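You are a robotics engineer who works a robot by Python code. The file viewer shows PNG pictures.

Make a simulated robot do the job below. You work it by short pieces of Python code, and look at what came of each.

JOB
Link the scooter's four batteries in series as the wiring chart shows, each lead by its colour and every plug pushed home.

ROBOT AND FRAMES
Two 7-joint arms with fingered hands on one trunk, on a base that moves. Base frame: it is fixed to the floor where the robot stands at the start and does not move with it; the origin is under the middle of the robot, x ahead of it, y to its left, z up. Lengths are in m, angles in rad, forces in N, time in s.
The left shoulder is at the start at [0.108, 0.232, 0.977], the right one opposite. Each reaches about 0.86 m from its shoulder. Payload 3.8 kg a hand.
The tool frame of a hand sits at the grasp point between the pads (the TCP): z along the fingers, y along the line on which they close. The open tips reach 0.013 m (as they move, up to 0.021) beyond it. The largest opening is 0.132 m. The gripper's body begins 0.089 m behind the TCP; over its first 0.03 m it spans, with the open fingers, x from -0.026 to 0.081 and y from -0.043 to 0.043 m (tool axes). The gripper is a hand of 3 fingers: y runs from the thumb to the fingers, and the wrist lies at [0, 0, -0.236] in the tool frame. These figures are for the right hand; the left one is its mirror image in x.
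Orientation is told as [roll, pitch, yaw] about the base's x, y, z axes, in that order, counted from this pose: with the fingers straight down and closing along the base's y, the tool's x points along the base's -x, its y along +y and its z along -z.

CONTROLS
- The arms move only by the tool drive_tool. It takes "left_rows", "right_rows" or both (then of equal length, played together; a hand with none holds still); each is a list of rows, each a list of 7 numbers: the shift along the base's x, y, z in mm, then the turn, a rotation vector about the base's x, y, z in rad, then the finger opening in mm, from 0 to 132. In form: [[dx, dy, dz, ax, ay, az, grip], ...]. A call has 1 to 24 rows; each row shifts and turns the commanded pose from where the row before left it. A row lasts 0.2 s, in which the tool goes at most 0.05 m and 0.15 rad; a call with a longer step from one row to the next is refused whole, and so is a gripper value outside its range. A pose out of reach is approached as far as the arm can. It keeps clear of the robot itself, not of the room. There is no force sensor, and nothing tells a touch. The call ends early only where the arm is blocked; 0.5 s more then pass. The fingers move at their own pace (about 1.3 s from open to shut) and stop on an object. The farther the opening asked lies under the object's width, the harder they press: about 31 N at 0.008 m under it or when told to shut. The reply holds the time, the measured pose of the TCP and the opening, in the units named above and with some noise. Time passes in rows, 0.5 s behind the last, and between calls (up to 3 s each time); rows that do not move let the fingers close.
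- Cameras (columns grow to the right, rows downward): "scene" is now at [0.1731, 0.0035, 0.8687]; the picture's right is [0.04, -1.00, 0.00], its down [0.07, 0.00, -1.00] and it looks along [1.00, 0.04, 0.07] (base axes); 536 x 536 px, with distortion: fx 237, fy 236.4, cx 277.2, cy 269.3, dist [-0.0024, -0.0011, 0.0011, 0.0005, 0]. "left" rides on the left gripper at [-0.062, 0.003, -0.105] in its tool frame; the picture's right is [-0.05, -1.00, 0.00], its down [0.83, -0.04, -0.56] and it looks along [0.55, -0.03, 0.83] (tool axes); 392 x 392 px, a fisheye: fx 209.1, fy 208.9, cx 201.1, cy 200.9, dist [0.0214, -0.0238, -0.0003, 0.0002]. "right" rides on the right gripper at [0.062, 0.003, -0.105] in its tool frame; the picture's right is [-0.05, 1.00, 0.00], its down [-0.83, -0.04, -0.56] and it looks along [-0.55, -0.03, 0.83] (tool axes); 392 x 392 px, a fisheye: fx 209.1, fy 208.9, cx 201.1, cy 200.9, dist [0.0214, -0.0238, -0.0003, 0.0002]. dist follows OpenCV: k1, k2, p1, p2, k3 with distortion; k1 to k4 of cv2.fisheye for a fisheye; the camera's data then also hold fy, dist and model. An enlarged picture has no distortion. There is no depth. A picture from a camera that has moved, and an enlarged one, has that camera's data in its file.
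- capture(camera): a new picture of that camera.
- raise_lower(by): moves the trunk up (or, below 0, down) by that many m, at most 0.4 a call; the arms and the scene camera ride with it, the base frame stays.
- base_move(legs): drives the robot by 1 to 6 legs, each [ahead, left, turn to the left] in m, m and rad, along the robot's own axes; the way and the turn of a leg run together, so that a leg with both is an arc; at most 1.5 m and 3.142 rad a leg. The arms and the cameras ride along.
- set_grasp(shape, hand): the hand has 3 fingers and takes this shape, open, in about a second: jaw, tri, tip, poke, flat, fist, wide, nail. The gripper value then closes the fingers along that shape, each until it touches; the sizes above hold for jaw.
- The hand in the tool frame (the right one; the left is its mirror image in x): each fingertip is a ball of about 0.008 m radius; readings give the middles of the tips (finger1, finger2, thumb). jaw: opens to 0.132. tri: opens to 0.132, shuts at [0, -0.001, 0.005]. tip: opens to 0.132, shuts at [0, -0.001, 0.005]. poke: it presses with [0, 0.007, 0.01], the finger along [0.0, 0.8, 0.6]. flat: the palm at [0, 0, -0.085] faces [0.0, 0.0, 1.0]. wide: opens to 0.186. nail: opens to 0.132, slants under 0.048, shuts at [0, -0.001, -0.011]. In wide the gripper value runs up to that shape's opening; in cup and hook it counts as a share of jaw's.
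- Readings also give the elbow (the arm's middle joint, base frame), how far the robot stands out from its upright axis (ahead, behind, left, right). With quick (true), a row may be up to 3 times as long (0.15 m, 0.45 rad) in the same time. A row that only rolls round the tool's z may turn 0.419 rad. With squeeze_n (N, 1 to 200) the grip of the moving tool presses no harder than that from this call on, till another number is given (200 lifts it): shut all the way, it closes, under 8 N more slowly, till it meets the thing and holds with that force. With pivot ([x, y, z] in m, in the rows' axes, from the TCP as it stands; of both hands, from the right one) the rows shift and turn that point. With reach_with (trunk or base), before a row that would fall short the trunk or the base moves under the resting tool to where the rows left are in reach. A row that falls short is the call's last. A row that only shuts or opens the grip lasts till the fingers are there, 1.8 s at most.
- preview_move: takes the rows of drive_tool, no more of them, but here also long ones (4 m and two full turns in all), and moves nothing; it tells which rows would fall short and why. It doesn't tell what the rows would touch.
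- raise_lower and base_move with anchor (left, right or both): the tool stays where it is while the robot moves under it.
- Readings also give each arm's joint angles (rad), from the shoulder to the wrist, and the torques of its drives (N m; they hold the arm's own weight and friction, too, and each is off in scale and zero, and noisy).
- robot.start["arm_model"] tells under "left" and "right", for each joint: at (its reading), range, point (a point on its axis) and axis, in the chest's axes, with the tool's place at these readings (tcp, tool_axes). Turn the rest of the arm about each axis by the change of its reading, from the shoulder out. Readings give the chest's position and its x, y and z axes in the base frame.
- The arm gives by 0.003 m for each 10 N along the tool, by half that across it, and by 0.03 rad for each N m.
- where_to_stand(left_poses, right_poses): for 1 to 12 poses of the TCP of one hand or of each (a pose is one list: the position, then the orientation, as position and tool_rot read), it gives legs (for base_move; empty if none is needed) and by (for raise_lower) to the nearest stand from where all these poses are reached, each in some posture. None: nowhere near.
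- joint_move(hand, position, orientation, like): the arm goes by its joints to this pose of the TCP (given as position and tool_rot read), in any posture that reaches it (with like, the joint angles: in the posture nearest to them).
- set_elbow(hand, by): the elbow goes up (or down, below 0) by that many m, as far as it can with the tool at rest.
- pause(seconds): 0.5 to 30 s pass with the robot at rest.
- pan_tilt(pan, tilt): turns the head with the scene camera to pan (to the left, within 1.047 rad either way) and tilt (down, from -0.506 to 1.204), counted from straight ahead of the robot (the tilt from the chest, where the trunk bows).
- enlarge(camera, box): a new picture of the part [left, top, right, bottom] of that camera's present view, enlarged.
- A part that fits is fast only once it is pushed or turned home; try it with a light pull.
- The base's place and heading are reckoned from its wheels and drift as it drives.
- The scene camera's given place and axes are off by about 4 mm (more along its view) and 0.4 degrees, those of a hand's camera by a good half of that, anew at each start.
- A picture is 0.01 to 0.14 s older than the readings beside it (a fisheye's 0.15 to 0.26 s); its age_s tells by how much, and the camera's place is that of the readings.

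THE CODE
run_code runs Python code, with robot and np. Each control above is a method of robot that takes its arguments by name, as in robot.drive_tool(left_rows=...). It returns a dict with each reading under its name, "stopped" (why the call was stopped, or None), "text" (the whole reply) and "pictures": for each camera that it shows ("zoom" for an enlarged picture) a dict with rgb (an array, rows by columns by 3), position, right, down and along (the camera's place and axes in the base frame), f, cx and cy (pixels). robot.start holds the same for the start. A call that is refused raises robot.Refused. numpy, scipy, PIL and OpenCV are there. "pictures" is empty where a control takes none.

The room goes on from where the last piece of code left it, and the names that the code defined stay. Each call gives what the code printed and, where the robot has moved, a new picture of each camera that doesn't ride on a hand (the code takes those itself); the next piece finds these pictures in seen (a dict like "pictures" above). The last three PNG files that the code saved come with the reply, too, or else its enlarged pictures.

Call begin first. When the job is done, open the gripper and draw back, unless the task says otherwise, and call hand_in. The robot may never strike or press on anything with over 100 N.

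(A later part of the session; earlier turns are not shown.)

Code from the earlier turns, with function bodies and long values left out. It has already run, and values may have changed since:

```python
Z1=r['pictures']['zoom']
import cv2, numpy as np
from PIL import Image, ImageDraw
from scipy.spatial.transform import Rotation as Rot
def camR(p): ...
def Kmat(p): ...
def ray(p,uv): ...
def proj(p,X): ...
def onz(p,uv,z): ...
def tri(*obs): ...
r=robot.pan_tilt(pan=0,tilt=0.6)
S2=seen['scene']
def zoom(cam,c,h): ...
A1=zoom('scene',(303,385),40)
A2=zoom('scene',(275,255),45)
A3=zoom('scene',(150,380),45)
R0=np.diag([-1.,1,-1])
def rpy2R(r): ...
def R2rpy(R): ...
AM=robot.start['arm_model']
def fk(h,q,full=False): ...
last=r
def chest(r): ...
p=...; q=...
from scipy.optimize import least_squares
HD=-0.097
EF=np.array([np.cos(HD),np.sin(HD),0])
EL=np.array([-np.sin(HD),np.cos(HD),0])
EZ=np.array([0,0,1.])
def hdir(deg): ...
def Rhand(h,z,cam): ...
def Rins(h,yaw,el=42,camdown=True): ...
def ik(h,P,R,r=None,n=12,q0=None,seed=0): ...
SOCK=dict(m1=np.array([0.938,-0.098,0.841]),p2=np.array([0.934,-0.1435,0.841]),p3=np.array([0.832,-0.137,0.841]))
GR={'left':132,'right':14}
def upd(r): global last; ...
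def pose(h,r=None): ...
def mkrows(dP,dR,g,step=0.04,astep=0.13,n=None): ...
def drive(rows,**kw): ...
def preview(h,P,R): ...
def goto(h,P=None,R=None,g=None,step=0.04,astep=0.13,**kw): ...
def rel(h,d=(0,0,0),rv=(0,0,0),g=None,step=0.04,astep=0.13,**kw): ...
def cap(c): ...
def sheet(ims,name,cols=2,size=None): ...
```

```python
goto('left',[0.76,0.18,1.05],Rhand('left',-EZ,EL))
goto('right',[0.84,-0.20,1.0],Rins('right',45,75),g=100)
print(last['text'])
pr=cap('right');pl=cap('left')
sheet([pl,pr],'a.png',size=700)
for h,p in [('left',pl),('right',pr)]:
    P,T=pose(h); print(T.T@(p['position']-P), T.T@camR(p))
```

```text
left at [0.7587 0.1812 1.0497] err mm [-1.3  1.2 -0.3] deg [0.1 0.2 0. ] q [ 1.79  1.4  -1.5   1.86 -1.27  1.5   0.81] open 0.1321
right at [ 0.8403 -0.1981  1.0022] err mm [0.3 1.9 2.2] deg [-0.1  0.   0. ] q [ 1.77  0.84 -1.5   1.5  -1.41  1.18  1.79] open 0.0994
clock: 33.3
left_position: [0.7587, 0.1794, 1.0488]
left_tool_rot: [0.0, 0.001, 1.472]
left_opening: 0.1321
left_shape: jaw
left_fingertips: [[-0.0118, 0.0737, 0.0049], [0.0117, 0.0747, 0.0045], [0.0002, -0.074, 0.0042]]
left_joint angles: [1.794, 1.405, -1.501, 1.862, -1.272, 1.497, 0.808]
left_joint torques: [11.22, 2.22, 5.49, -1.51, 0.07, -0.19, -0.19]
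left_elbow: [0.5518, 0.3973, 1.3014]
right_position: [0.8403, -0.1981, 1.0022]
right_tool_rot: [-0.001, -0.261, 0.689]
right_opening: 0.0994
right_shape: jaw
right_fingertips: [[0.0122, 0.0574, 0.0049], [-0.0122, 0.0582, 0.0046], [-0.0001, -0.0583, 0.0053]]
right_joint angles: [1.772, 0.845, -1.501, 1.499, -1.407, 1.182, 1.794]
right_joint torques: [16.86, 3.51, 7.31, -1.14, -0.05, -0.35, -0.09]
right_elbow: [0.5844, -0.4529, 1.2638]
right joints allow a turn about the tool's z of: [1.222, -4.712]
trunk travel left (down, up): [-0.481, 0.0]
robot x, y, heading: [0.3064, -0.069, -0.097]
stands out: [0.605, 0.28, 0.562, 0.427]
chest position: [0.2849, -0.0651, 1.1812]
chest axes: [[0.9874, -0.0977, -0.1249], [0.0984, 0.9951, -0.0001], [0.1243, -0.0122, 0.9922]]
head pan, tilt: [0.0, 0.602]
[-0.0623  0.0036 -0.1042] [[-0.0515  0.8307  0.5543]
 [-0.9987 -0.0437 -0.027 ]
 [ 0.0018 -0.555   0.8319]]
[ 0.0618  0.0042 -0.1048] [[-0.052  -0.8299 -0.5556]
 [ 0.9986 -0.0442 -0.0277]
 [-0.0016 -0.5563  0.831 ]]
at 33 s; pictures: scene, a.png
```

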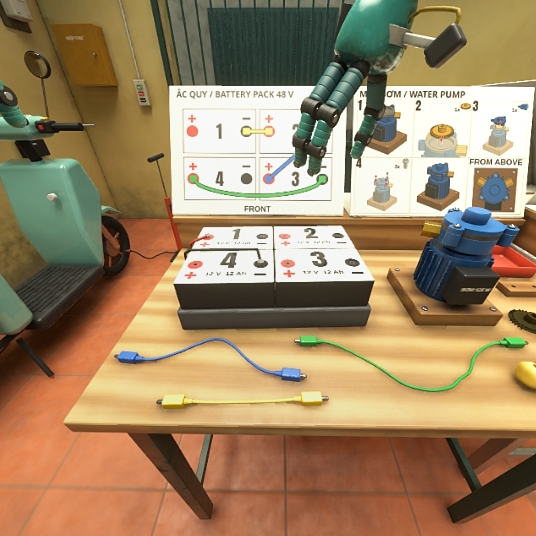

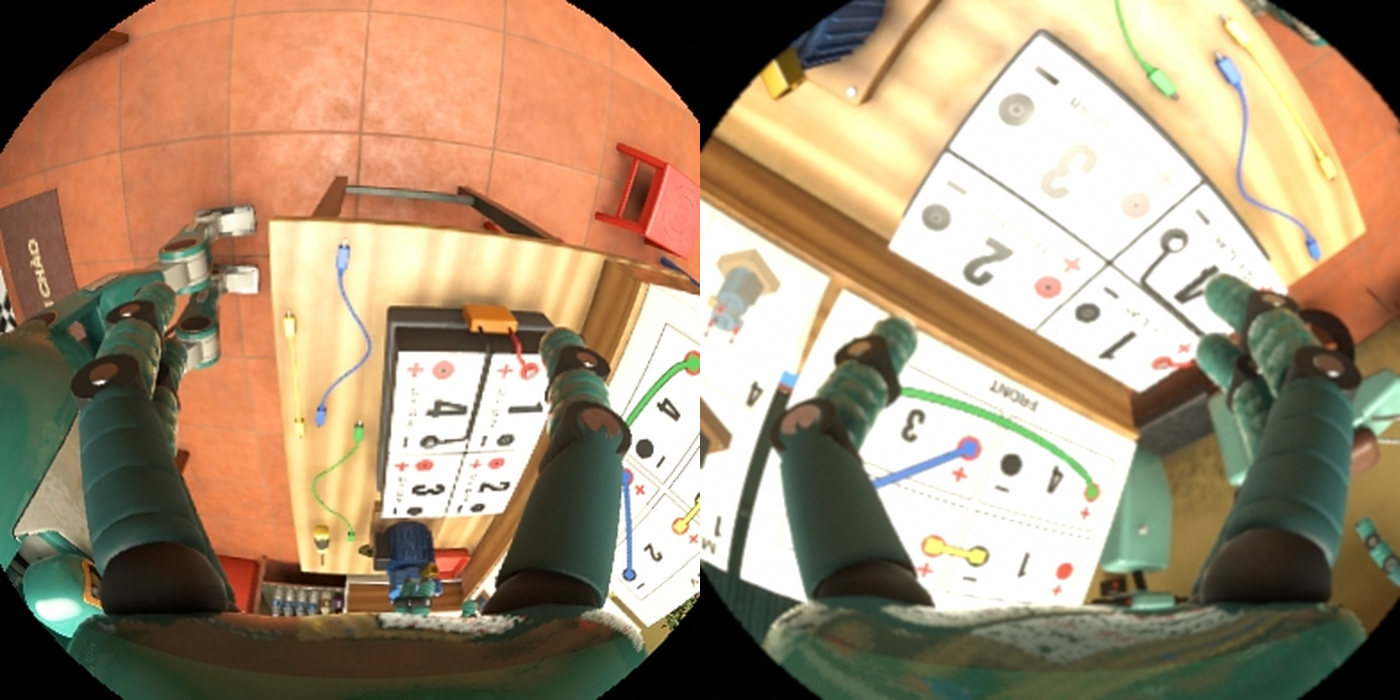

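```python
SZ={'scene':536,'left':392,'right':392}
def zoomat(cam,base,X,half):
    u=proj(base,X); n=SZ[cam]
    if (np.array(X)-base['position'])@base['along']<=0: return None
    c=np.clip(u,half,n-half)
    if np.abs(c-u).max()>half*0.7: return None
    return zoom(cam,c,half)
def ortho(p,C,half=0.022,res=0.0002,U=None,V=None):
    U=-EL if U is None else U; V=-EF if V is None else V
    n=int(2*half/res); g=(np.arange(n)-n/2)*res
    X=np.array(C)[None,None]+g[None,:,None]*U+g[:,None,None]*V
    u=proj(p,X.reshape(-1,3)).reshape(n,n,2).astype(np.float32)
    im=cv2.remap(np.ascontiguousarray(p['rgb']),u[...,0],u[...,1],cv2.INTER_LINEAR,borderValue=(0,255,0))
    return im,(lambda uv: np.array(C)+(uv[0]-n/2)*res*U+(uv[1]-n/2)*res*V)
from scipy import ndimage as ndi
def finddisc(p,C):
    im,back=ortho(p,C); g=cv2.GaussianBlur(im[...,1:].astype(np.float32).mean(2),(0,0),1.0); n=len(g)
    c=np.array([n/2,n/2.])
    wh=np.percentile(g,80); dk=np.median(g[n//2-40:n//2+40,n//2-40:n//2+40]); m=ndi.binary_fill_holes(g<(wh+dk)/2); m=ndi.binary_opening(m,iterations=12)
    lab,k=ndi.label(m)
    if k==0 or lab[n//2,n//2]==0: return None,im,0,9
    cy,cx=ndi.center_of_mass(lab==lab[n//2,n//2]); c=np.array([cx,cy])
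    for it in range(2):
        pts=[];rr=np.arange(48,82,0.5)
        for a in np.linspace(0,2*np.pi,90,endpoint=False):
            d=np.array([np.cos(a),np.sin(a)]); v=ndi.map_coordinates(g,[c[1]+rr*d[1],c[0]+rr*d[0]],order=1,mode='nearest')
            dv=ndi.gaussian_filter1d(v,4,order=1); i=dv.argmax(); pts.append(c+rr[i]*d)
        pts=np.array(pts); o=least_squares(lambda x:np.linalg.norm(pts-x[:2],axis=1)-x[2],[*c,64],loss='soft_l1',f_scale=1); c=o.x[:2]
    im=im.copy(); cv2.circle(im,(int(round(c[0])),int(round(c[1]))),int(o.x[2]),(0,160,255),1); cv2.drawMarker(im,(int(round(c[0])),int(round(c[1]))),(0,255,0),0,8)
    return back(c),im,o.x[2]*0.2,np.sqrt(np.mean(o.fun**2))*0.2
OBS=[]
def survey(cam,names=None,store=True):
    base=cap(cam); ims=[]
    for s in names or SOCK:
        X=SOCK[s]; d=np.linalg.norm(X-base['position'])
        u=proj(base,X)
        if cam!='scene' and np.linalg.norm(u-200)>185: continue
        z=zoomat(cam,base,X,max(int(0.028/d*base['f']),20))
        if z is None: continue
        Y,im,rad,e=finddisc(z,X); ims.append(im)
        ok=Y is not None and e<0.45 and abs(rad-13)<1.2
        print(cam,s,None if Y is None else ((Y-X)*1000).round(1),round(rad,2),round(e,2),ok)
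        if ok and store: OBS.append(dict(cam=cam,s=s,pos=np.array(base['position']),R=camR(base),v=camR(base).T@(Y-base['position'])))
    return ims
ims=survey('right')+survey('left')+survey('scene')
sheet(ims,'a.png',cols=6)
z=zoomat('right',cap('right'),SOCK['p3'],30);print({k:v for k,v in z.items() if k!='rgb'},z['rgb'].shape)
```

```text
right m1 [-7.8  2.6  0. ] 12.04 0.05 True
right p2 [-6.8  3.3  0. ] 11.97 0.05 True
right p3 [-4.1  2.6  0. ] 11.99 0.03 True
right m2 [-9.2  6.   0. ] 11.99 0.07 True
right m3 [-3.   4.6  0. ] 11.96 0.05 True
right p4 [-8.5  2.1  0. ] 12.13 1.62 False
left m1 [-7.  -1.7  0. ] 12.12 0.04 True
left p2 [-5.8 -1.1  0. ] 12.12 0.04 True
left p3 [-3.5 -0.9  0. ] 12.11 0.04 True
left m2 [-7.8  0.5  0. ] 12.14 0.05 True
left m3 [-2.4 -0.1  0. ] 12.12 0.05 True
left p4 [-1.2 -4.9  0. ] 12.09 0.03 True
scene m1 [-1.2 -0.5  0. ] 12.43 0.05 True
scene p2 [-0.6 -0.8  0. ] 12.41 0.06 True
scene p3 [-0.6 -0.   0. ] 12.35 0.05 True
scene m2 [-3.9 -0.5  0. ] 12.41 0.05 True
scene m3 [-0.6 -0.6  0. ] 12.34 0.06 True
scene p4 [ 3.3 -1.4  0. ] 12.38 0.05 True
{'position': array([ 0.7706, -0.2499,  1.0875]), 'right': array([-0.5962,  0.8027,  0.014 ]), 'down': array([0.5358, 0.3848, 0.7516]), 'along': array([ 0.598 ,  0.4556, -0.6595]), 'f': 1064.0, 'cx': -36.1, 'cy': 677.6, 'age_s': 0.211} (392, 392, 3)
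at 33 s; pictures: a.png
```

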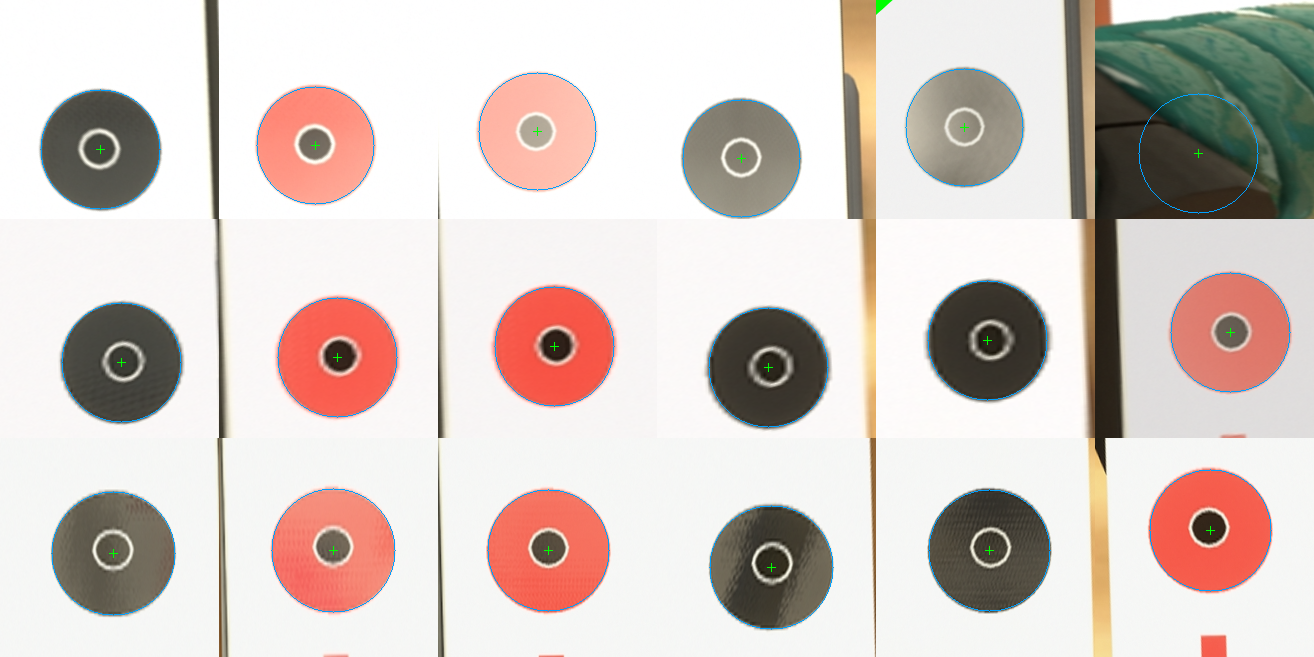

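```python
for s,d in dict(m1=(-7,0),p2=(-6,0),p3=(-3.5,0),m2=(-8,2),m3=(-2.5,2),p4=(-1,-3)).items(): SOCK[s]=SOCK[s]+np.r_[d,0]/1000
import io,contextlib
def qsurvey(cam):
    n=len(OBS)
    with contextlib.redirect_stdout(io.StringIO()): survey(cam)
    print(cam,[o['s'] for o in OBS[n:]])
for P,y,e in [([0.88,-0.15,0.93],45,65),([0.86,-0.10,0.93],80,60),([0.86,-0.16,0.95],10,80),([0.86,-0.13,0.93],-25,88),([0.83,-0.18,0.91],55,45)]:
    goto('right',P,Rins('right',y,e),g=110); robot.pause(seconds=0.5); qsurvey('right')
goto('right',[0.72,-0.36,1.03],Rins('right',55,50))
for pt in [(0.25,0.45),(-0.25,0.75),(0,0.55)]:
    upd(robot.pan_tilt(pan=pt[0],tilt=pt[1])); qsurvey('scene')
print(preview('left',[0.86,-0.04,0.97],Rins('left',-70,70))['text'])
```

```text
right at [ 0.8806 -0.1505  0.9304] err mm [ 0.6 -0.5  0.4] deg [-0.1 -0.1  0.2] q [ 1.64  0.71 -1.52  1.41 -1.59  0.91  1.85] open 0.11
right ['m1', 'p2', 'p3', 'm2']
right at [ 0.8577 -0.1007  0.9287] err mm [-2.3 -0.7 -1.3] deg [ 0.3  0.2 -0. ] q [ 1.52  0.64 -1.35  1.26 -1.32  0.98  1.  ] open 0.11
right ['m1', 'p2', 'p3', 'p4']
right at [ 0.86   -0.16    0.9504] err mm [0.  0.  0.4] deg [ 0.   0.2 -0. ] q [ 1.79  0.58 -1.62  1.26 -1.44  1.22  2.43] open 0.11
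right ['m1', 'p2', 'p3', 'm2', 'm3', 'p4']
right at [ 0.8616 -0.1302  0.9296] err mm [ 1.6 -0.2 -0.4] deg [ 0.1  0.2 -0.4] q [ 1.78  0.37 -1.62  0.93 -1.31  1.35  2.89] open 0.11
right ['m1', 'p2', 'p3', 'm2', 'm3']
right at [ 0.8304 -0.1791  0.9094] err mm [ 0.4  0.9 -0.6] deg [ 0.1 -0.5  0.4] q [ 1.64  1.   -1.83  1.79 -1.91  0.26  2.02] open 0.11
right ['m1', 'p3', 'm3']
right at [ 0.7192 -0.3581  1.0301] err mm [-0.8  1.9  0.1] deg [-0.1  0.   0. ] q [ 1.79  1.7  -1.79  2.1  -1.08  0.61  1.1 ] open 0.11
scene ['m1', 'p2', 'p3', 'm2', 'm3', 'p4']
scene ['m1', 'p2', 'p3', 'm2', 'm3', 'p4']
scene ['m1', 'p2', 'p3', 'm2', 'm3', 'p4']
every row is in reach
left fingertips at the last pose, as now bent (base frame): [[0.786, -0.049, 0.962], [0.792, -0.07, 0.971], [0.933, -0.022, 0.967]]
at 50 s; pictures: scene, 131_zoom.png, 132_zoom.png, 133_zoom.png
```

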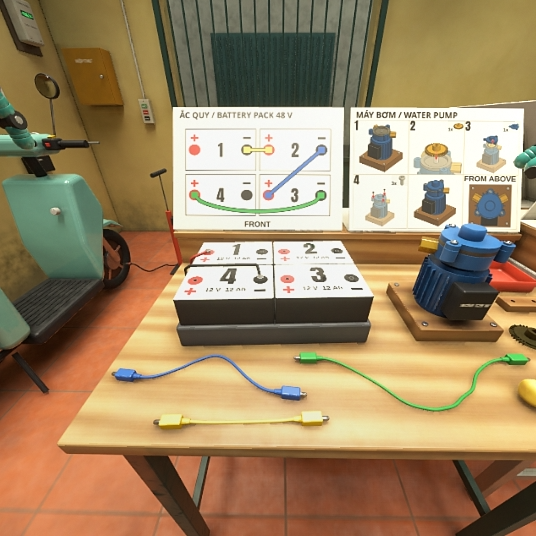

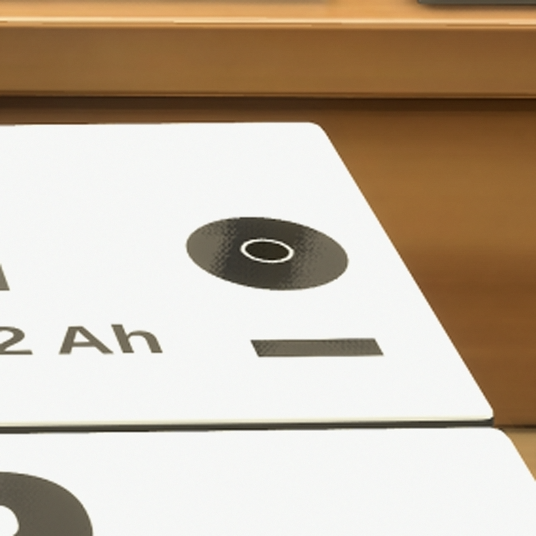

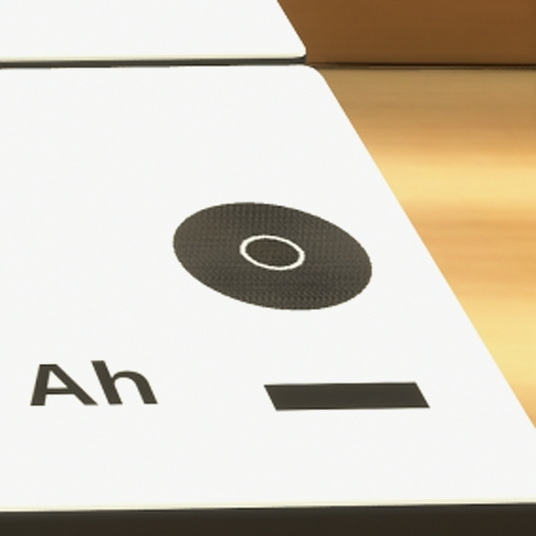

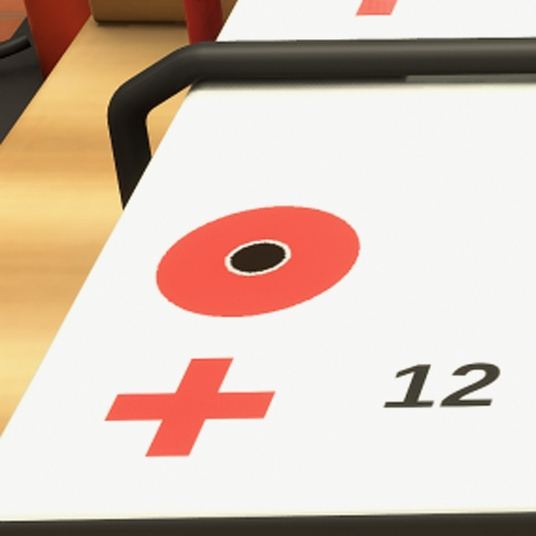

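```python
for P,y,e in [([0.87,-0.04,0.96],-70,70),([0.89,-0.07,0.93],-45,65),([0.85,-0.13,0.93],-80,60),([0.86,-0.07,0.95],-10,80),([0.86,-0.11,0.93],20,86),([0.83,-0.05,0.915],-55,45)]:
    goto('left',P,Rins('left',y,e),g=110); upd(robot.pause(seconds=0.5)); qsurvey('left')
goto('left',[0.76,0.12,1.02],Rins('left',-55,60))
names=list(SOCK); cams=['left','right','scene']
def fit():
    def f(x):
        res=[]
        for o in OBS:
            k=cams.index(o['cam']); dt=x[6*k:6*k+3]/1000; dr=x[6*k+3:6*k+6]/1000
            X=SOCK[o['s']]+x[18+3*names.index(o['s']):][:3]/1000
            v=Rot.from_rotvec(dr).as_matrix().T@(o['R'].T@(X-o['pos'])-dt); u=o['v']/np.linalg.norm(o['v'])
            res+=list((v-u*(v@u))*1000/0.3)
        return np.r_[res,x[:12]/np.tile([3,3,3,5,5,5],2),x[12:18]/[4,4,6,7,7,7]]
    o=least_squares(f,np.zeros(18+3*len(names)),loss='soft_l1'); return o
o=fit(); x=o.x
print(x[:18].reshape(3,6).round(2)); print(x[18:].reshape(-1,3).round(2))
e=np.linalg.norm(o.fun[:3*len(OBS)].reshape(-1,3),axis=1)*0.3
for c in cams: print(c,np.round([e[i] for i,b in enumerate(OBS) if b['cam']==c],2))
Image.fromarray(cap('left')['rgb']).save('a.png')
```

```text
left at [ 0.8702 -0.0402  0.9616] err mm [ 0.2 -0.2  1.6] deg [-0.2  0.1 -0. ] q [ 1.62  0.83 -1.45  1.37 -1.31  1.1   1.16] open 0.1061
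left ['m1', 'p2', 'p3', 'm2', 'm3', 'p4']
left at [ 0.8907 -0.0685  0.9299] err mm [ 0.7  1.5 -0.1] deg [ 0.2 -0.1 -0.1] q [ 1.66  0.78 -1.58  1.44 -1.53  0.87  1.8 ] open 0.1061
left ['m1', 'p2', 'p3', 'm2']
left at [ 0.8499 -0.1309  0.9295] err mm [-0.1 -0.9 -0.5] deg [-0.3  0.1  0.4] q [ 1.54  0.68 -1.4   1.32 -1.28  0.94  1.01] open 0.1061
left ['m1', 'p2', 'p3', 'm2', 'm3']
left at [ 0.8599 -0.0686  0.9505] err mm [-0.1  1.4  0.5] deg [ 0.1  0.3 -0. ] q [ 1.83  0.64 -1.69  1.35 -1.41  1.17  2.45] open 0.1061
left ['m1', 'p2', 'p3', 'm3', 'p4']
left at [ 0.8608 -0.1104  0.9304] err mm [ 0.8 -0.4  0.4] deg [ 0.1 -0.2 -0.3] q [ 1.82  0.41 -1.7   1.03 -1.3   1.28  2.86] open 0.1061
left ['m1', 'p2', 'p3', 'm2', 'm3', 'p4']
left at [ 0.8279 -0.0506  0.9137] err mm [-2.1 -0.6 -1.3] deg [ 0.1 -0.   0.1] q [ 1.68  1.03 -1.89  1.85 -2.    0.23  2.14] open 0.1061
left ['m1', 'p2', 'p3', 'm2', 'm3', 'p4']
left at [0.7606 0.121  1.0205] err mm [0.6 1.  0.5] deg [-0.   0.1 -0.4] q [ 2.02  1.58 -1.98  2.1  -1.19  0.71  1.32] open 0.1061
[[ 0.06 -0.15 -0.92  2.69 -3.24 -2.15]
 [ 3.25  6.71  0.76 22.49 -6.92 -8.05]
 [-0.39  0.36  2.05 -4.43 -2.55 -4.24]]
[[-1.82  1.65  0.45]
 [-1.7   2.47  0.56]
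 [-1.6   2.43  0.6 ]
 [-1.62  2.44  0.32]
 [-1.41  1.23  0.28]
 [-1.46  1.1   0.33]]
left [0.21 0.08 0.25 0.12 0.2  0.88 0.31 0.37 0.37 0.49 0.45 0.16 0.38 0.35 0.42 0.35 0.2  0.3  0.41 0.79 0.66 0.33 0.36 0.5  0.54 0.57 0.28 0.31 0.26
 0.36 0.1  0.36 1.28 1.07 0.81 0.84 0.87 1.36]
right [0.7  0.88 0.68 2.03 1.74 1.24 1.06 1.41 1.71 0.39 0.2  1.81 1.04 1.15 1.4  0.56 2.22 2.41 0.4  0.39 0.63 0.32 1.37 0.31 2.09 0.1  0.43]
scene [0.23 0.36 0.28 0.4  0.3  0.24 0.3  0.12 0.13 0.23 0.09 0.38 0.09 0.28 0.32 0.28 0.24 0.08 0.35 0.22 0.26 0.12 0.16 0.51]
at 66 s; pictures: scene, a.png
```

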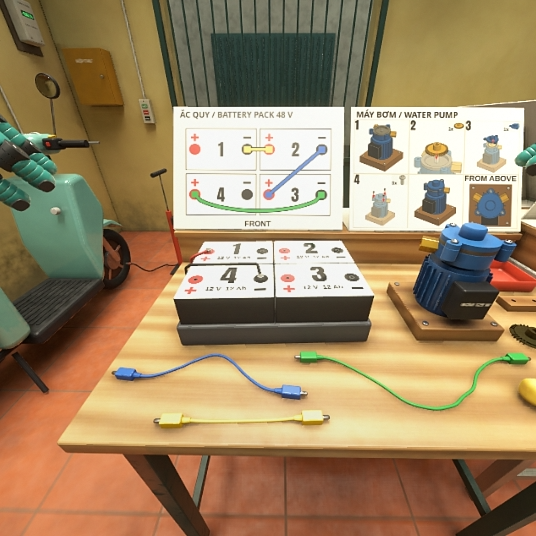

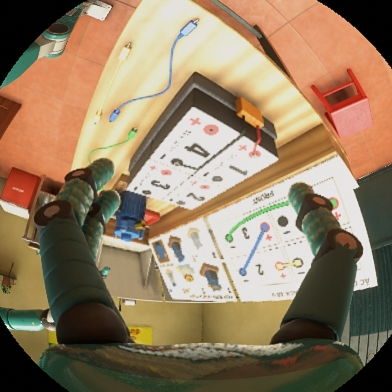

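```python
for i in range(5):
    r=upd(robot.pause(seconds=0.5))
    a=cap('right');b=cap('left')
    print(r['right_position'],a['position'],a['along'],b['position'],b['along'],r['right_opening'],r['left_opening'])
views={}
for b in OBS: views.setdefault((b['cam'],tuple(b['pos'])),[]).append(b)
SK={s:SOCK[s]+x[18+3*i:][:3]/1000 for i,s in enumerate(names)}
for (c,pos),L in views.items():
    def f(y):
        res=[]
        for b in L:
            v=Rot.from_rotvec(y[3:]/1000).as_matrix().T@(b['R'].T@(SK[b['s']]-b['pos'])-y[:3]/1000); u=b['v']/np.linalg.norm(b['v']); res+=list((v-u*(v@u))*1000)
        return np.r_[res,y/200]
    q=least_squares(f,np.zeros(6)); print(c,len(L),q.x.round(1),np.sqrt(np.mean(q.fun[:-6]**2)).round(3))
```

```text
[0.7194, -0.358, 1.0299] [ 0.642  -0.4426  1.0705] [ 0.647   0.7085 -0.2819] [0.7063 0.2121 1.0807] [ 0.4608 -0.7685 -0.4439] 0.11 0.1061
[0.7195, -0.358, 1.0299] [ 0.642  -0.4426  1.0705] [ 0.647   0.7085 -0.2819] [0.7064 0.2121 1.0805] [ 0.4609 -0.7683 -0.4441] 0.11 0.1061
[0.7195, -0.3581, 1.0299] [ 0.642  -0.4426  1.0704] [ 0.647   0.7084 -0.282 ] [0.7063 0.2121 1.0805] [ 0.4608 -0.7684 -0.4442] 0.11 0.1061
[0.7195, -0.358, 1.0299] [ 0.642  -0.4426  1.0704] [ 0.6469  0.7085 -0.282 ] [0.7063 0.212  1.0805] [ 0.4608 -0.7684 -0.4442] 0.11 0.1061
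[0.7195, -0.358, 1.0299] [ 0.642  -0.4426  1.0704] [ 0.6469  0.7085 -0.282 ] [0.7063 0.2121 1.0805] [ 0.4608 -0.7684 -0.4441] 0.11 0.1061
right 5 [-1.8  5.3 -1.8 17.7  4.2  5.3] 0.054
left 6 [-0.3 -1.8 -1.7  0.6 -2.8 -0.8] 0.062
scene 6 [-0.5  0.5  2.8 -4.3 -2.7 -4.7] 0.058
right 4 [ 0.6  3.3  1.3  3.5  4.5 -2.9] 0.069
right 4 [-0.6  2.6  0.4  3.6  5.8 -1.7] 0.023
right 6 [ 2.   2.5  1.8  8.1  3.2 -4.5] 0.04
right 5 [ 1.3  2.1 -0.  -0.6  0.4 -6.4] 0.024
right 3 [0.2 2.4 1.1 1.  8.5 2.4] 0.002
scene 6 [-0.4 -0.   2.9 -5.6 -1.7 -3.8] 0.046
scene 6 [-0.9  0.3  2.1 -4.  -1.6 -5.2] 0.048
scene 6 [-0.2  0.1  2.6 -4.9 -2.4 -4. ] 0.038
left 6 [-0.4  0.  -1.3  1.9 -1.6 -1.7] 0.088
left 4 [-0.4 -0.8 -1.6 -0.3 -0.2  0.2] 0.008
left 5 [-0.8 -0.3 -2.  -0.9 -0.9 -0.4] 0.029
left 5 [ 0.   1.1 -0.6  6.3 -2.9 -1.7] 0.049
left 6 [-0.1  0.7 -0.9  7.4 -2.1 -0.6] 0.049
left 6 [-1.6 -1.1 -0.2  2.1 -0.4  0.2] 0.076
at 69 s; pictures: scene
```

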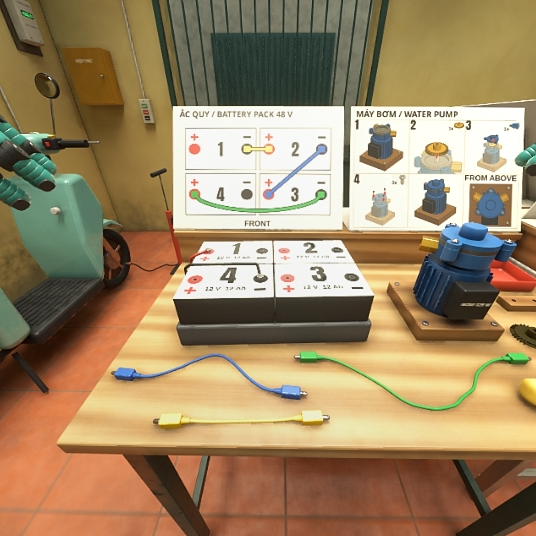

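```python
VK=list(views)
def f(x):
    res=[]
    for j,key in enumerate(VK):
        k=cams.index(key[0]); y=x[6*k:6*k+6]+x[36+6*j:42+6*j]; Rr=Rot.from_rotvec(y[3:]/1000).as_matrix()
        for b in views[key]:
            X=SOCK[b['s']]+x[18+3*names.index(b['s']):][:3]/1000
            v=Rr.T@(b['R'].T@(X-b['pos'])-y[:3]/1000); u=b['v']/np.linalg.norm(b['v']); res+=list((v-u*(v@u))*1000/0.06)
    sig=np.concatenate([[.3,.3,.3,1,1,1] if k[0]=='scene' else [.7,.7,.7,2.5,2.5,2.5] for k in VK])
    return np.r_[res,x[:12]/np.tile([2,2,2,3,3,3],2),x[12:18]/[3,3,5,5,5,5],x[36:]/sig]
o=least_squares(f,np.zeros(36+6*len(VK)),loss='soft_l1'); x=o.x
CAL={c:x[6*k:6*k+6]/1000 for k,c in enumerate(cams)}; print(CAL)
SOCK0=dict(SOCK); SK={s:SOCK0[s]+x[18+3*i:][:3]/1000 for i,s in enumerate(names)}; SOCK=SK
for s in SK: print(s,SK[s])
print(x[36:].reshape(-1,6).round(1))
def corr(p,y):
    p=dict(p); R=camR(p); p['position']=np.array(p['position'])+R@y[:3]; R=R@Rot.from_rotvec(y[3:]).as_matrix(); p['right'],p['down'],p['along']=R.T; return p
def cap(c): p=corr(robot.capture(camera=c)['pictures'][c],CAL[c]); p['cam']=c; return p
def zoom(cam,c,h):
    p=robot.enlarge(camera=cam,box=[int(round(c[0]-h)),int(round(c[1]-h)),int(round(c[0]+h)),int(round(c[1]+h))])['pictures']['zoom']; p=corr(p,CAL[cam]); p['cam']=cam; return p
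def look(cam,X,rad=0.035):
    b=cap(cam); d=np.linalg.norm(np.array(X)-b['position']); return zoomat(cam,b,X,max(int(rad/d*b['f']),20))
yL=onz(corr(A3,CAL['scene']),(407,385),0.754); print(yL)
goto('left',[yL[0],yL[1],0.83],Rhand('left',-EZ,EL),g=40); upd(robot.pause(seconds=0.5))
a=look('left',yL); b=look('scene',yL); sheet([a,b],'a.png',size=784)
```

```text
{'left': array([-0.0007, -0.0013, -0.0008,  0.0016, -0.0031,  0.0011]), 'right': array([ 0.0006,  0.0009,  0.0006,  0.0008,  0.0023, -0.0016]), 'scene': array([-0.0003,  0.0023,  0.0032, -0.0026, -0.0014, -0.0029])}
m1 [ 0.9288 -0.0969  0.8403]
p2 [ 0.9258 -0.1417  0.8403]
p3 [ 0.8262 -0.135   0.8403]
m2 [ 0.9186 -0.2492  0.8404]
m3 [ 0.819  -0.2426  0.8403]
p4 [0.8365 0.0173 0.8403]
[[-0.2  0.4 -2.3  8.6 -5.5  4.6]
 [ 0.2 -0.3 -0.8  1.1 -0.5  0.2]
 [-0.   0.2  0.2  0.1 -0.5 -0.3]
 [ 0.1  0.2  0.5 -1.7  0.6 -0.6]
 [-0.3  0.2 -0.6  1.1  0.7 -1.5]
 [ 0.4 -1.3  1.3  0.7  1.6  0.3]
 [-0.7  0.4 -0.1 -0.9 -0.1 -0.7]
 [ 1.  -0.4  0.3 -1.6  1.1 -1.1]
 [ 0.  -0.  -0.1 -0.5  0.6  0.1]
 [-0.2 -0.1 -0.   0.4 -0.2 -0.3]
 [ 0.2 -0.  -0.  -0.1  0.1  0.4]
 [-0.1  0.8  0.3  1.2 -0.1 -0.5]
 [ 0.2 -0.1 -0.4 -0.9 -0.1  1. ]
 [-0.3  0.4 -0.6 -1.2 -1.2 -0. ]
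 [ 0.2  0.4  0.4  0.5 -0.7 -0.5]
 [ 0.3 -0.5  0.1  0.1  0.3  0.3]
 [-1.2 -1.   0.8  0.2  0.7  0.3]]
[0.6617 0.0282 0.754 ]
left at [0.6628 0.0282 0.8287] err mm [ 1.1  0.  -1.3] deg [ 0.  -0.2  0.1] q [ 1.87  0.8  -2.13  2.07 -1.66  0.79  1.59] open 0.0364
at 71 s; pictures: scene, a.png
```

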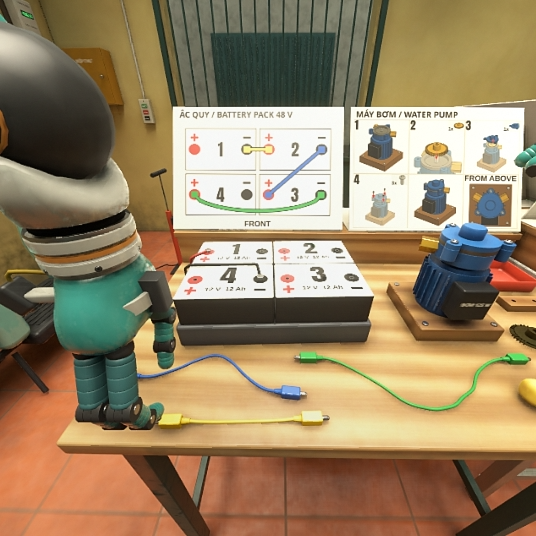

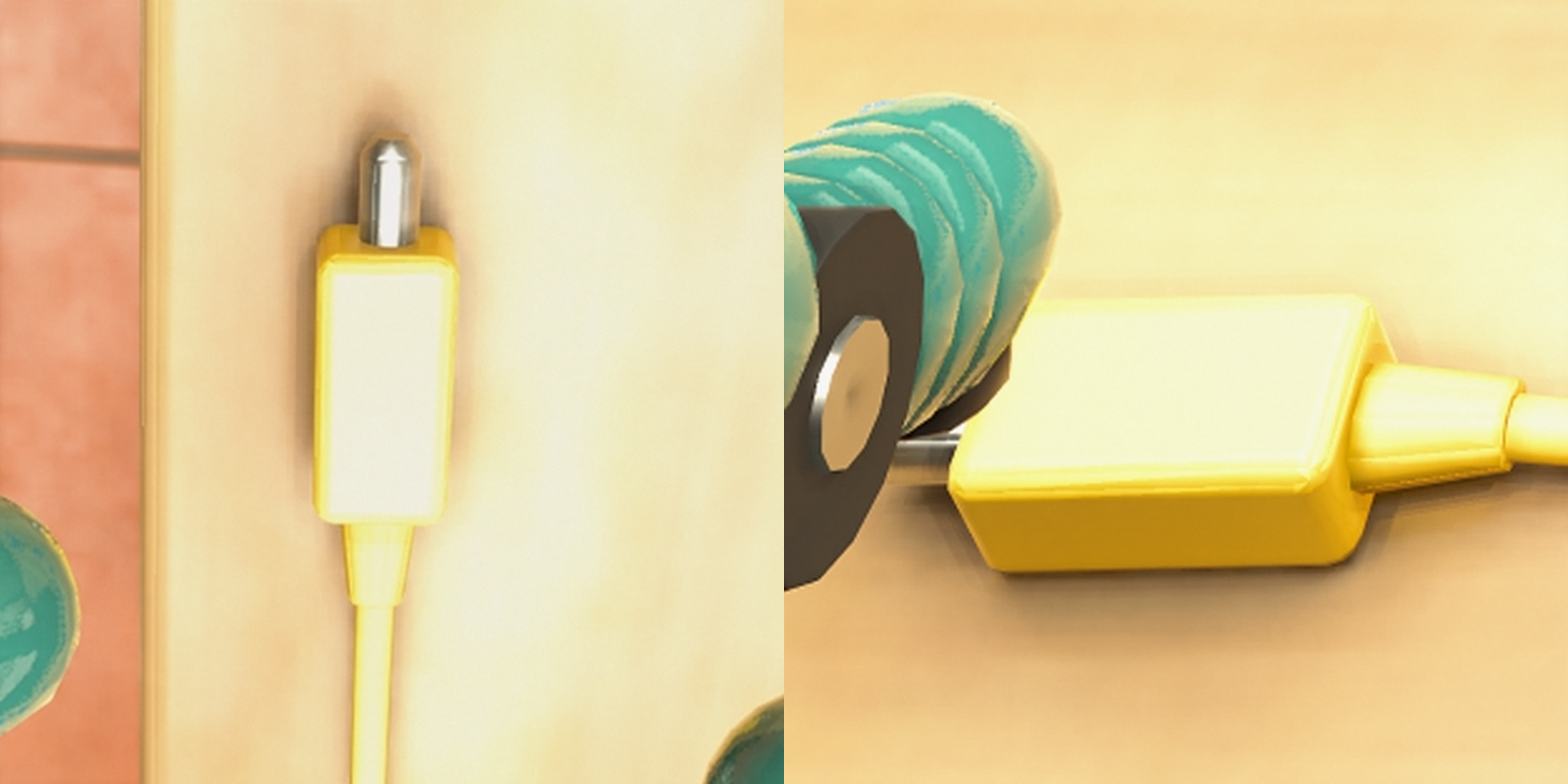

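```python
def U(p,x,y,size=784,col=0,row=0):
    s=p['rgb'].shape[0]/size; return ((x-col*size+.5)*s-.5,(y-row*size+.5)*s-.5)
c1=tri((a,U(a,315,522)),(b,U(b,1316,488,col=1))); c2=tri((a,U(a,446,524)),(b,U(b,1366,296,col=1))); c3=tri((a,U(a,318,260)),(b,U(b,948,494,col=1)))
re=tri((a,U(a,376,604)),(b,U(b,1516,425,col=1)))
print(c1,c2,c3,re,sep='\n'); print(np.linalg.norm(c1[0]-c2[0]),np.linalg.norm(c1[0]-c3[0]))
DIM=dict(L=0.026,W=0.013,H=0.013,PL=0.010,PR=0.003,RL=0.009)
def plugpts(C,ax,n):
    ax=np.array(ax,float);ax/=np.linalg.norm(ax);n=np.array(n,float);n=n-ax*(n@ax);n/=np.linalg.norm(n);m=np.cross(ax,n)
    L,W,H=DIM['L']/2,DIM['W']/2,DIM['H']/2; segs=[]
    for s in(1,-1):
        for t in(1,-1):
            segs+=[(C+s*W*n+t*H*m-L*ax,C+s*W*n+t*H*m+L*ax),(C+s*L*ax+t*H*m-W*n,C+s*L*ax+t*H*m+W*n),(C+s*L*ax+t*W*n-H*m,C+s*L*ax+t*W*n+H*m)]
    th=np.linspace(0,2*np.pi,13)
    for d,r_ in [(L,DIM['PR']),(L+DIM['PL']-0.002,DIM['PR']),(L+DIM['PL'],0.0015),(-L-DIM['RL'],0.0025)]:
        P=[C+d*ax+r_*(np.cos(t)*n+np.sin(t)*m) for t in th]; segs+=list(zip(P[:-1],P[1:]))
    return segs
def overlay(p,segs=(),pts=(),size=784,col=(255,0,255)):
    s=size/p['rgb'].shape[0]; im=np.array(Image.fromarray(p['rgb']).resize((size,size),Image.LANCZOS))
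    for A,B in segs:
        u=(proj(p,[A,B])+.5)*s-.5
        if np.abs(u).max()<1e4: cv2.line(im,tuple((u[0]*16).astype(int).tolist()),tuple((u[1]*16).astype(int).tolist()),col,1,cv2.LINE_AA,4)
    for A in pts:
        u=(proj(p,A)+.5)*s-.5; cv2.drawMarker(im,(int(round(u[0])),int(round(u[1]))),(255,0,0),0,14)
    return im
ax=c3[0]-c1[0];ax[2]=0;ax/=np.linalg.norm(ax); C=(c2[0]+c3[0])/2; C[2]=re[0][2]; n=np.cross(EZ,ax); print(C,ax)
sheet([overlay(p,plugpts(C,ax,n)) for p in (a,b)],'a.png',size=784)
```

```text
(array([0.6548, 0.0173, 0.7529]), array([0.0006, 0.0006]))
(array([0.6673, 0.0168, 0.7531]), array([0.0003, 0.0003]))
(array([0.6566, 0.0421, 0.7528]), array([0.0007, 0.0007]))
(array([0.6602, 0.0061, 0.7479]), array([0.0005, 0.0005]))
0.012508062178380228 0.024899274281950545
[0.6619 0.0294 0.7479] [0.0754 0.9972 0.    ]
at 71 s; pictures: a.png
```

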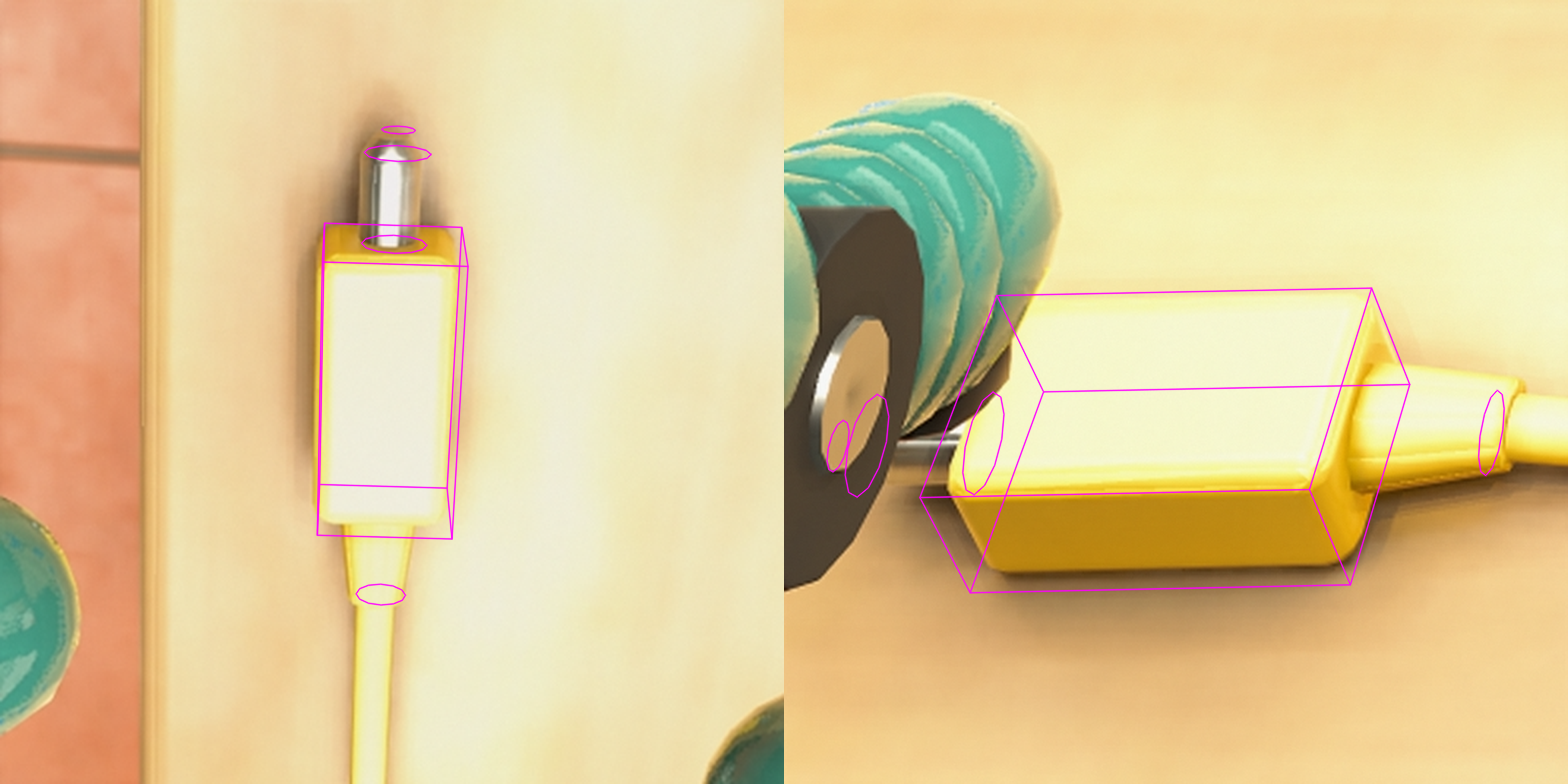

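```python
DIM.update(RL=0.010,PR=0.0028); ZT=0.741
C=np.array([0.6615,0.0290,0.7475]); ax=np.array([0.08,0.9968,0]); n=np.cross(EZ,ax)
goto('left',[C[0],C[1],0.775],Rhand('left',-EZ,ax),g=32,step=0.02)
goto('left',[C[0],C[1],0.7560],Rhand('left',-EZ,ax),step=0.007); upd(robot.pause(seconds=0.5))
def tips(h):
    P,T=pose(h); return P+np.array(last[h+'_fingertips'])@T.T
print(tips('left'))
a=look('left',C); b=look('scene',C,0.05); sheet([overlay(p,plugpts(C,ax,n),tips('left')) for p in (a,b)],'a.png',size=784)
```

```text
left at [0.6611 0.0286 0.7765] err mm [-0.4 -0.4  1.5] deg [ 0.1  0.  -0.1] q [ 1.77  0.72 -2.16  1.99 -1.76  0.74  1.66] open 0.0327
left at [0.6606 0.0289 0.7566] err mm [-0.9 -0.1  0.6] deg [ 0.   0.1 -0.1] q [ 1.72  0.7  -2.16  1.95 -1.81  0.73  1.67] open 0.0325
[[0.6379 0.0417 0.7514]
 [0.6349 0.0195 0.7511]
 [0.6856 0.0264 0.7531]]
at 73 s; pictures: scene, a.png
```

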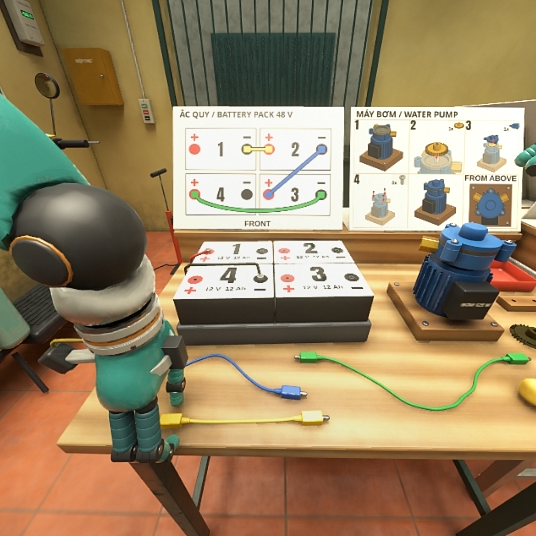

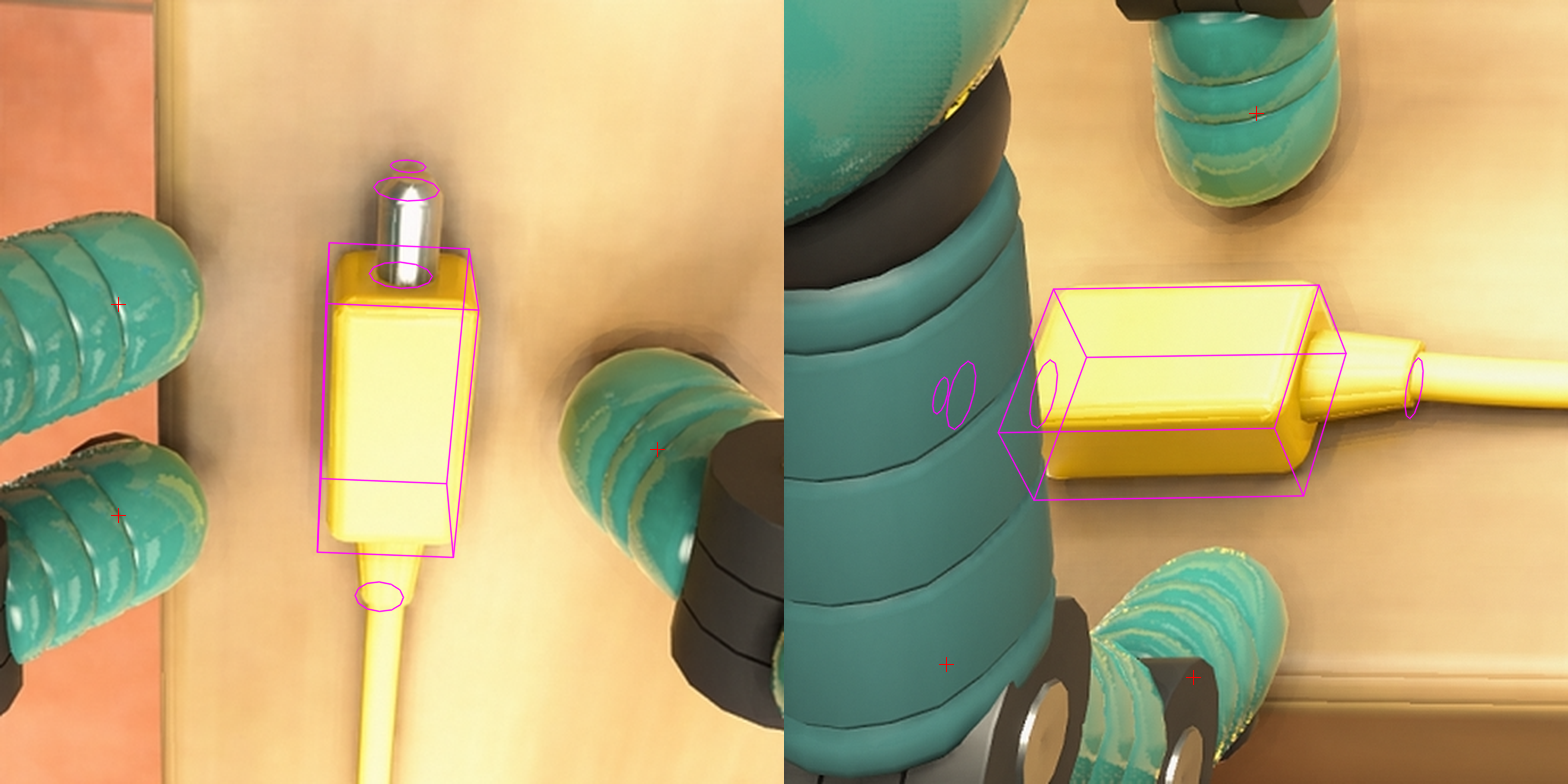

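```python
rel('left',[0.0012,0,-0.001])
r=rel('left',g=0,squeeze_n=18); print(r['left_opening'],r['left_fingertips'])
r=rel('left',[0,0,0.03],step=0.01); print(r['left_opening'],r['left_fingertips'],r['left_position'])
def G(h): P,T=pose(h); return P+0.005*T[:,2]
a=look('left',G('left')); b=look('scene',G('left'),0.07); sheet([a,b],'a.png',size=784)
```

```text
0.0096 [[-0.0127, 0.0121, 0.0048], [0.012, 0.0121, 0.0049], [-0.0004, -0.0116, 0.0033]]
0.0097 [[-0.0127, 0.0121, 0.0048], [0.012, 0.0121, 0.0049], [-0.0001, -0.012, 0.003]] [0.6626, 0.03, 0.786]
at 77 s; pictures: scene, a.png
```

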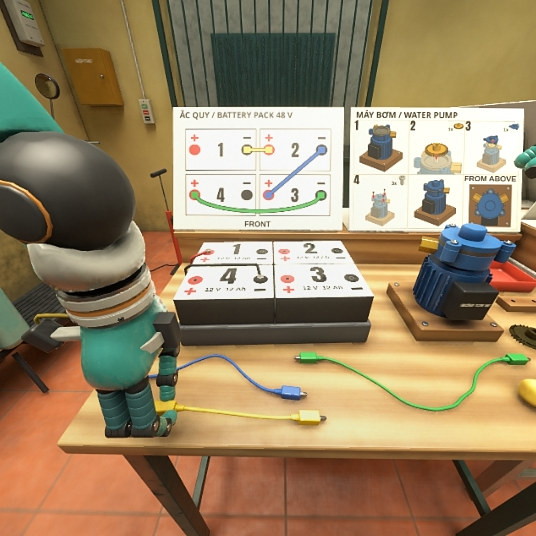

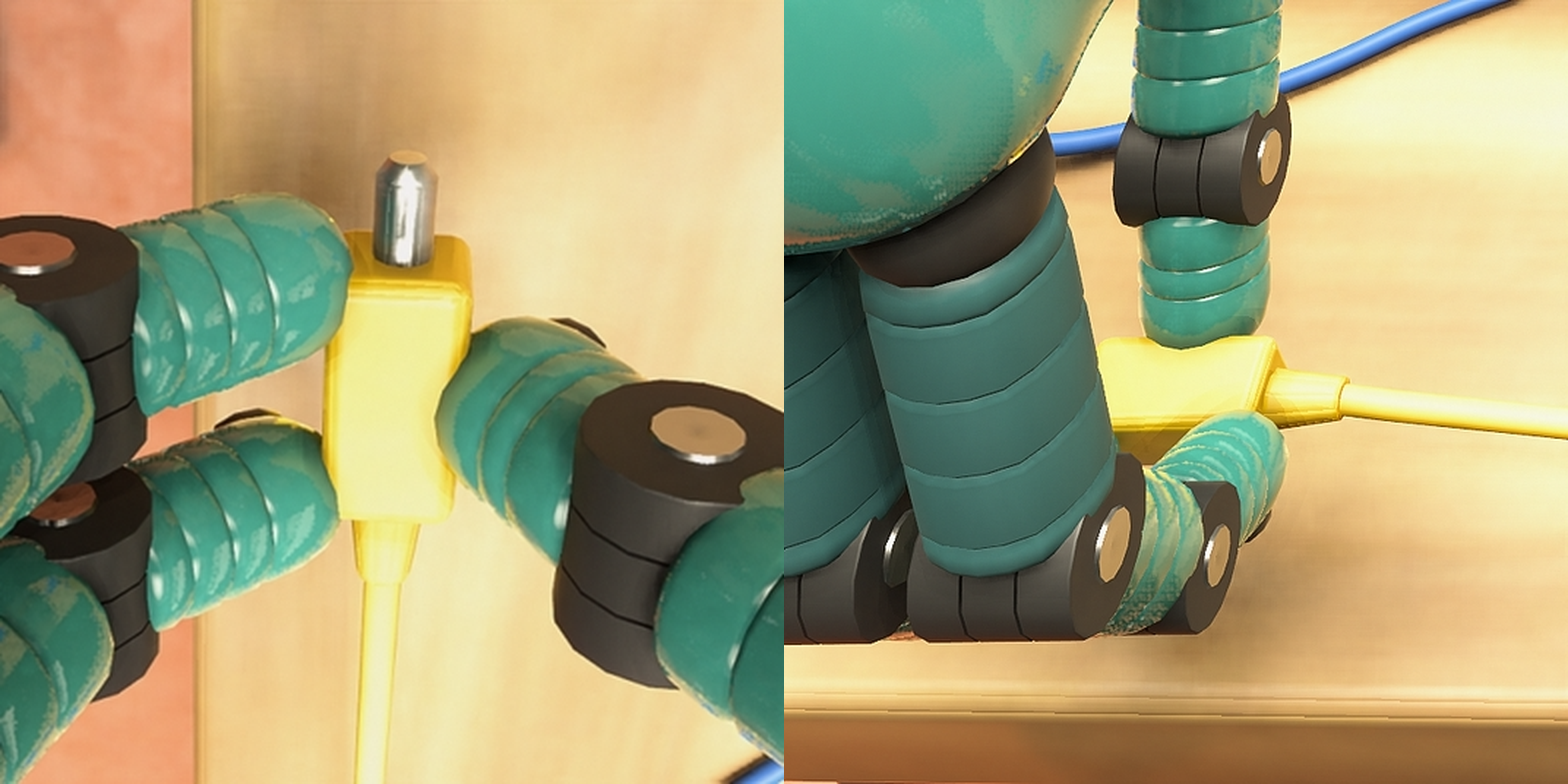

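```python
goto('left',[0.665,-0.01,0.86],step=0.02)
goto('left',[0.68,-0.05,0.96],step=0.02)
goto('left',[0.73,-0.06,1.10],step=0.02)
upd(robot.pan_tilt(pan=0,tilt=0.35))
upd(robot.pause(seconds=3))
sheet([cap('left'),cap('right')],'a.png',size=784)
```

```text
left at [ 0.6647 -0.0115  0.8609] err mm [-0.3 -1.5  0.9] deg [-0.1  0.  -0.1] q [ 1.94  0.74 -2.05  2.03 -1.52  0.85  1.58] open 0.0097
left at [ 0.6802 -0.0486  0.9576] err mm [ 0.2  1.4 -2.4] deg [ 0.1 -0.  -0. ] q [ 2.08  0.76 -1.9   1.96 -1.24  1.02  1.44] open 0.0097
left at [ 0.7303 -0.0601  1.1006] err mm [ 0.3 -0.1  0.6] deg [0. 0. 0.] q [ 2.22  0.8  -1.75  1.66 -0.98  1.35  1.16] open 0.0097
at 87 s; pictures: scene, a.png
```

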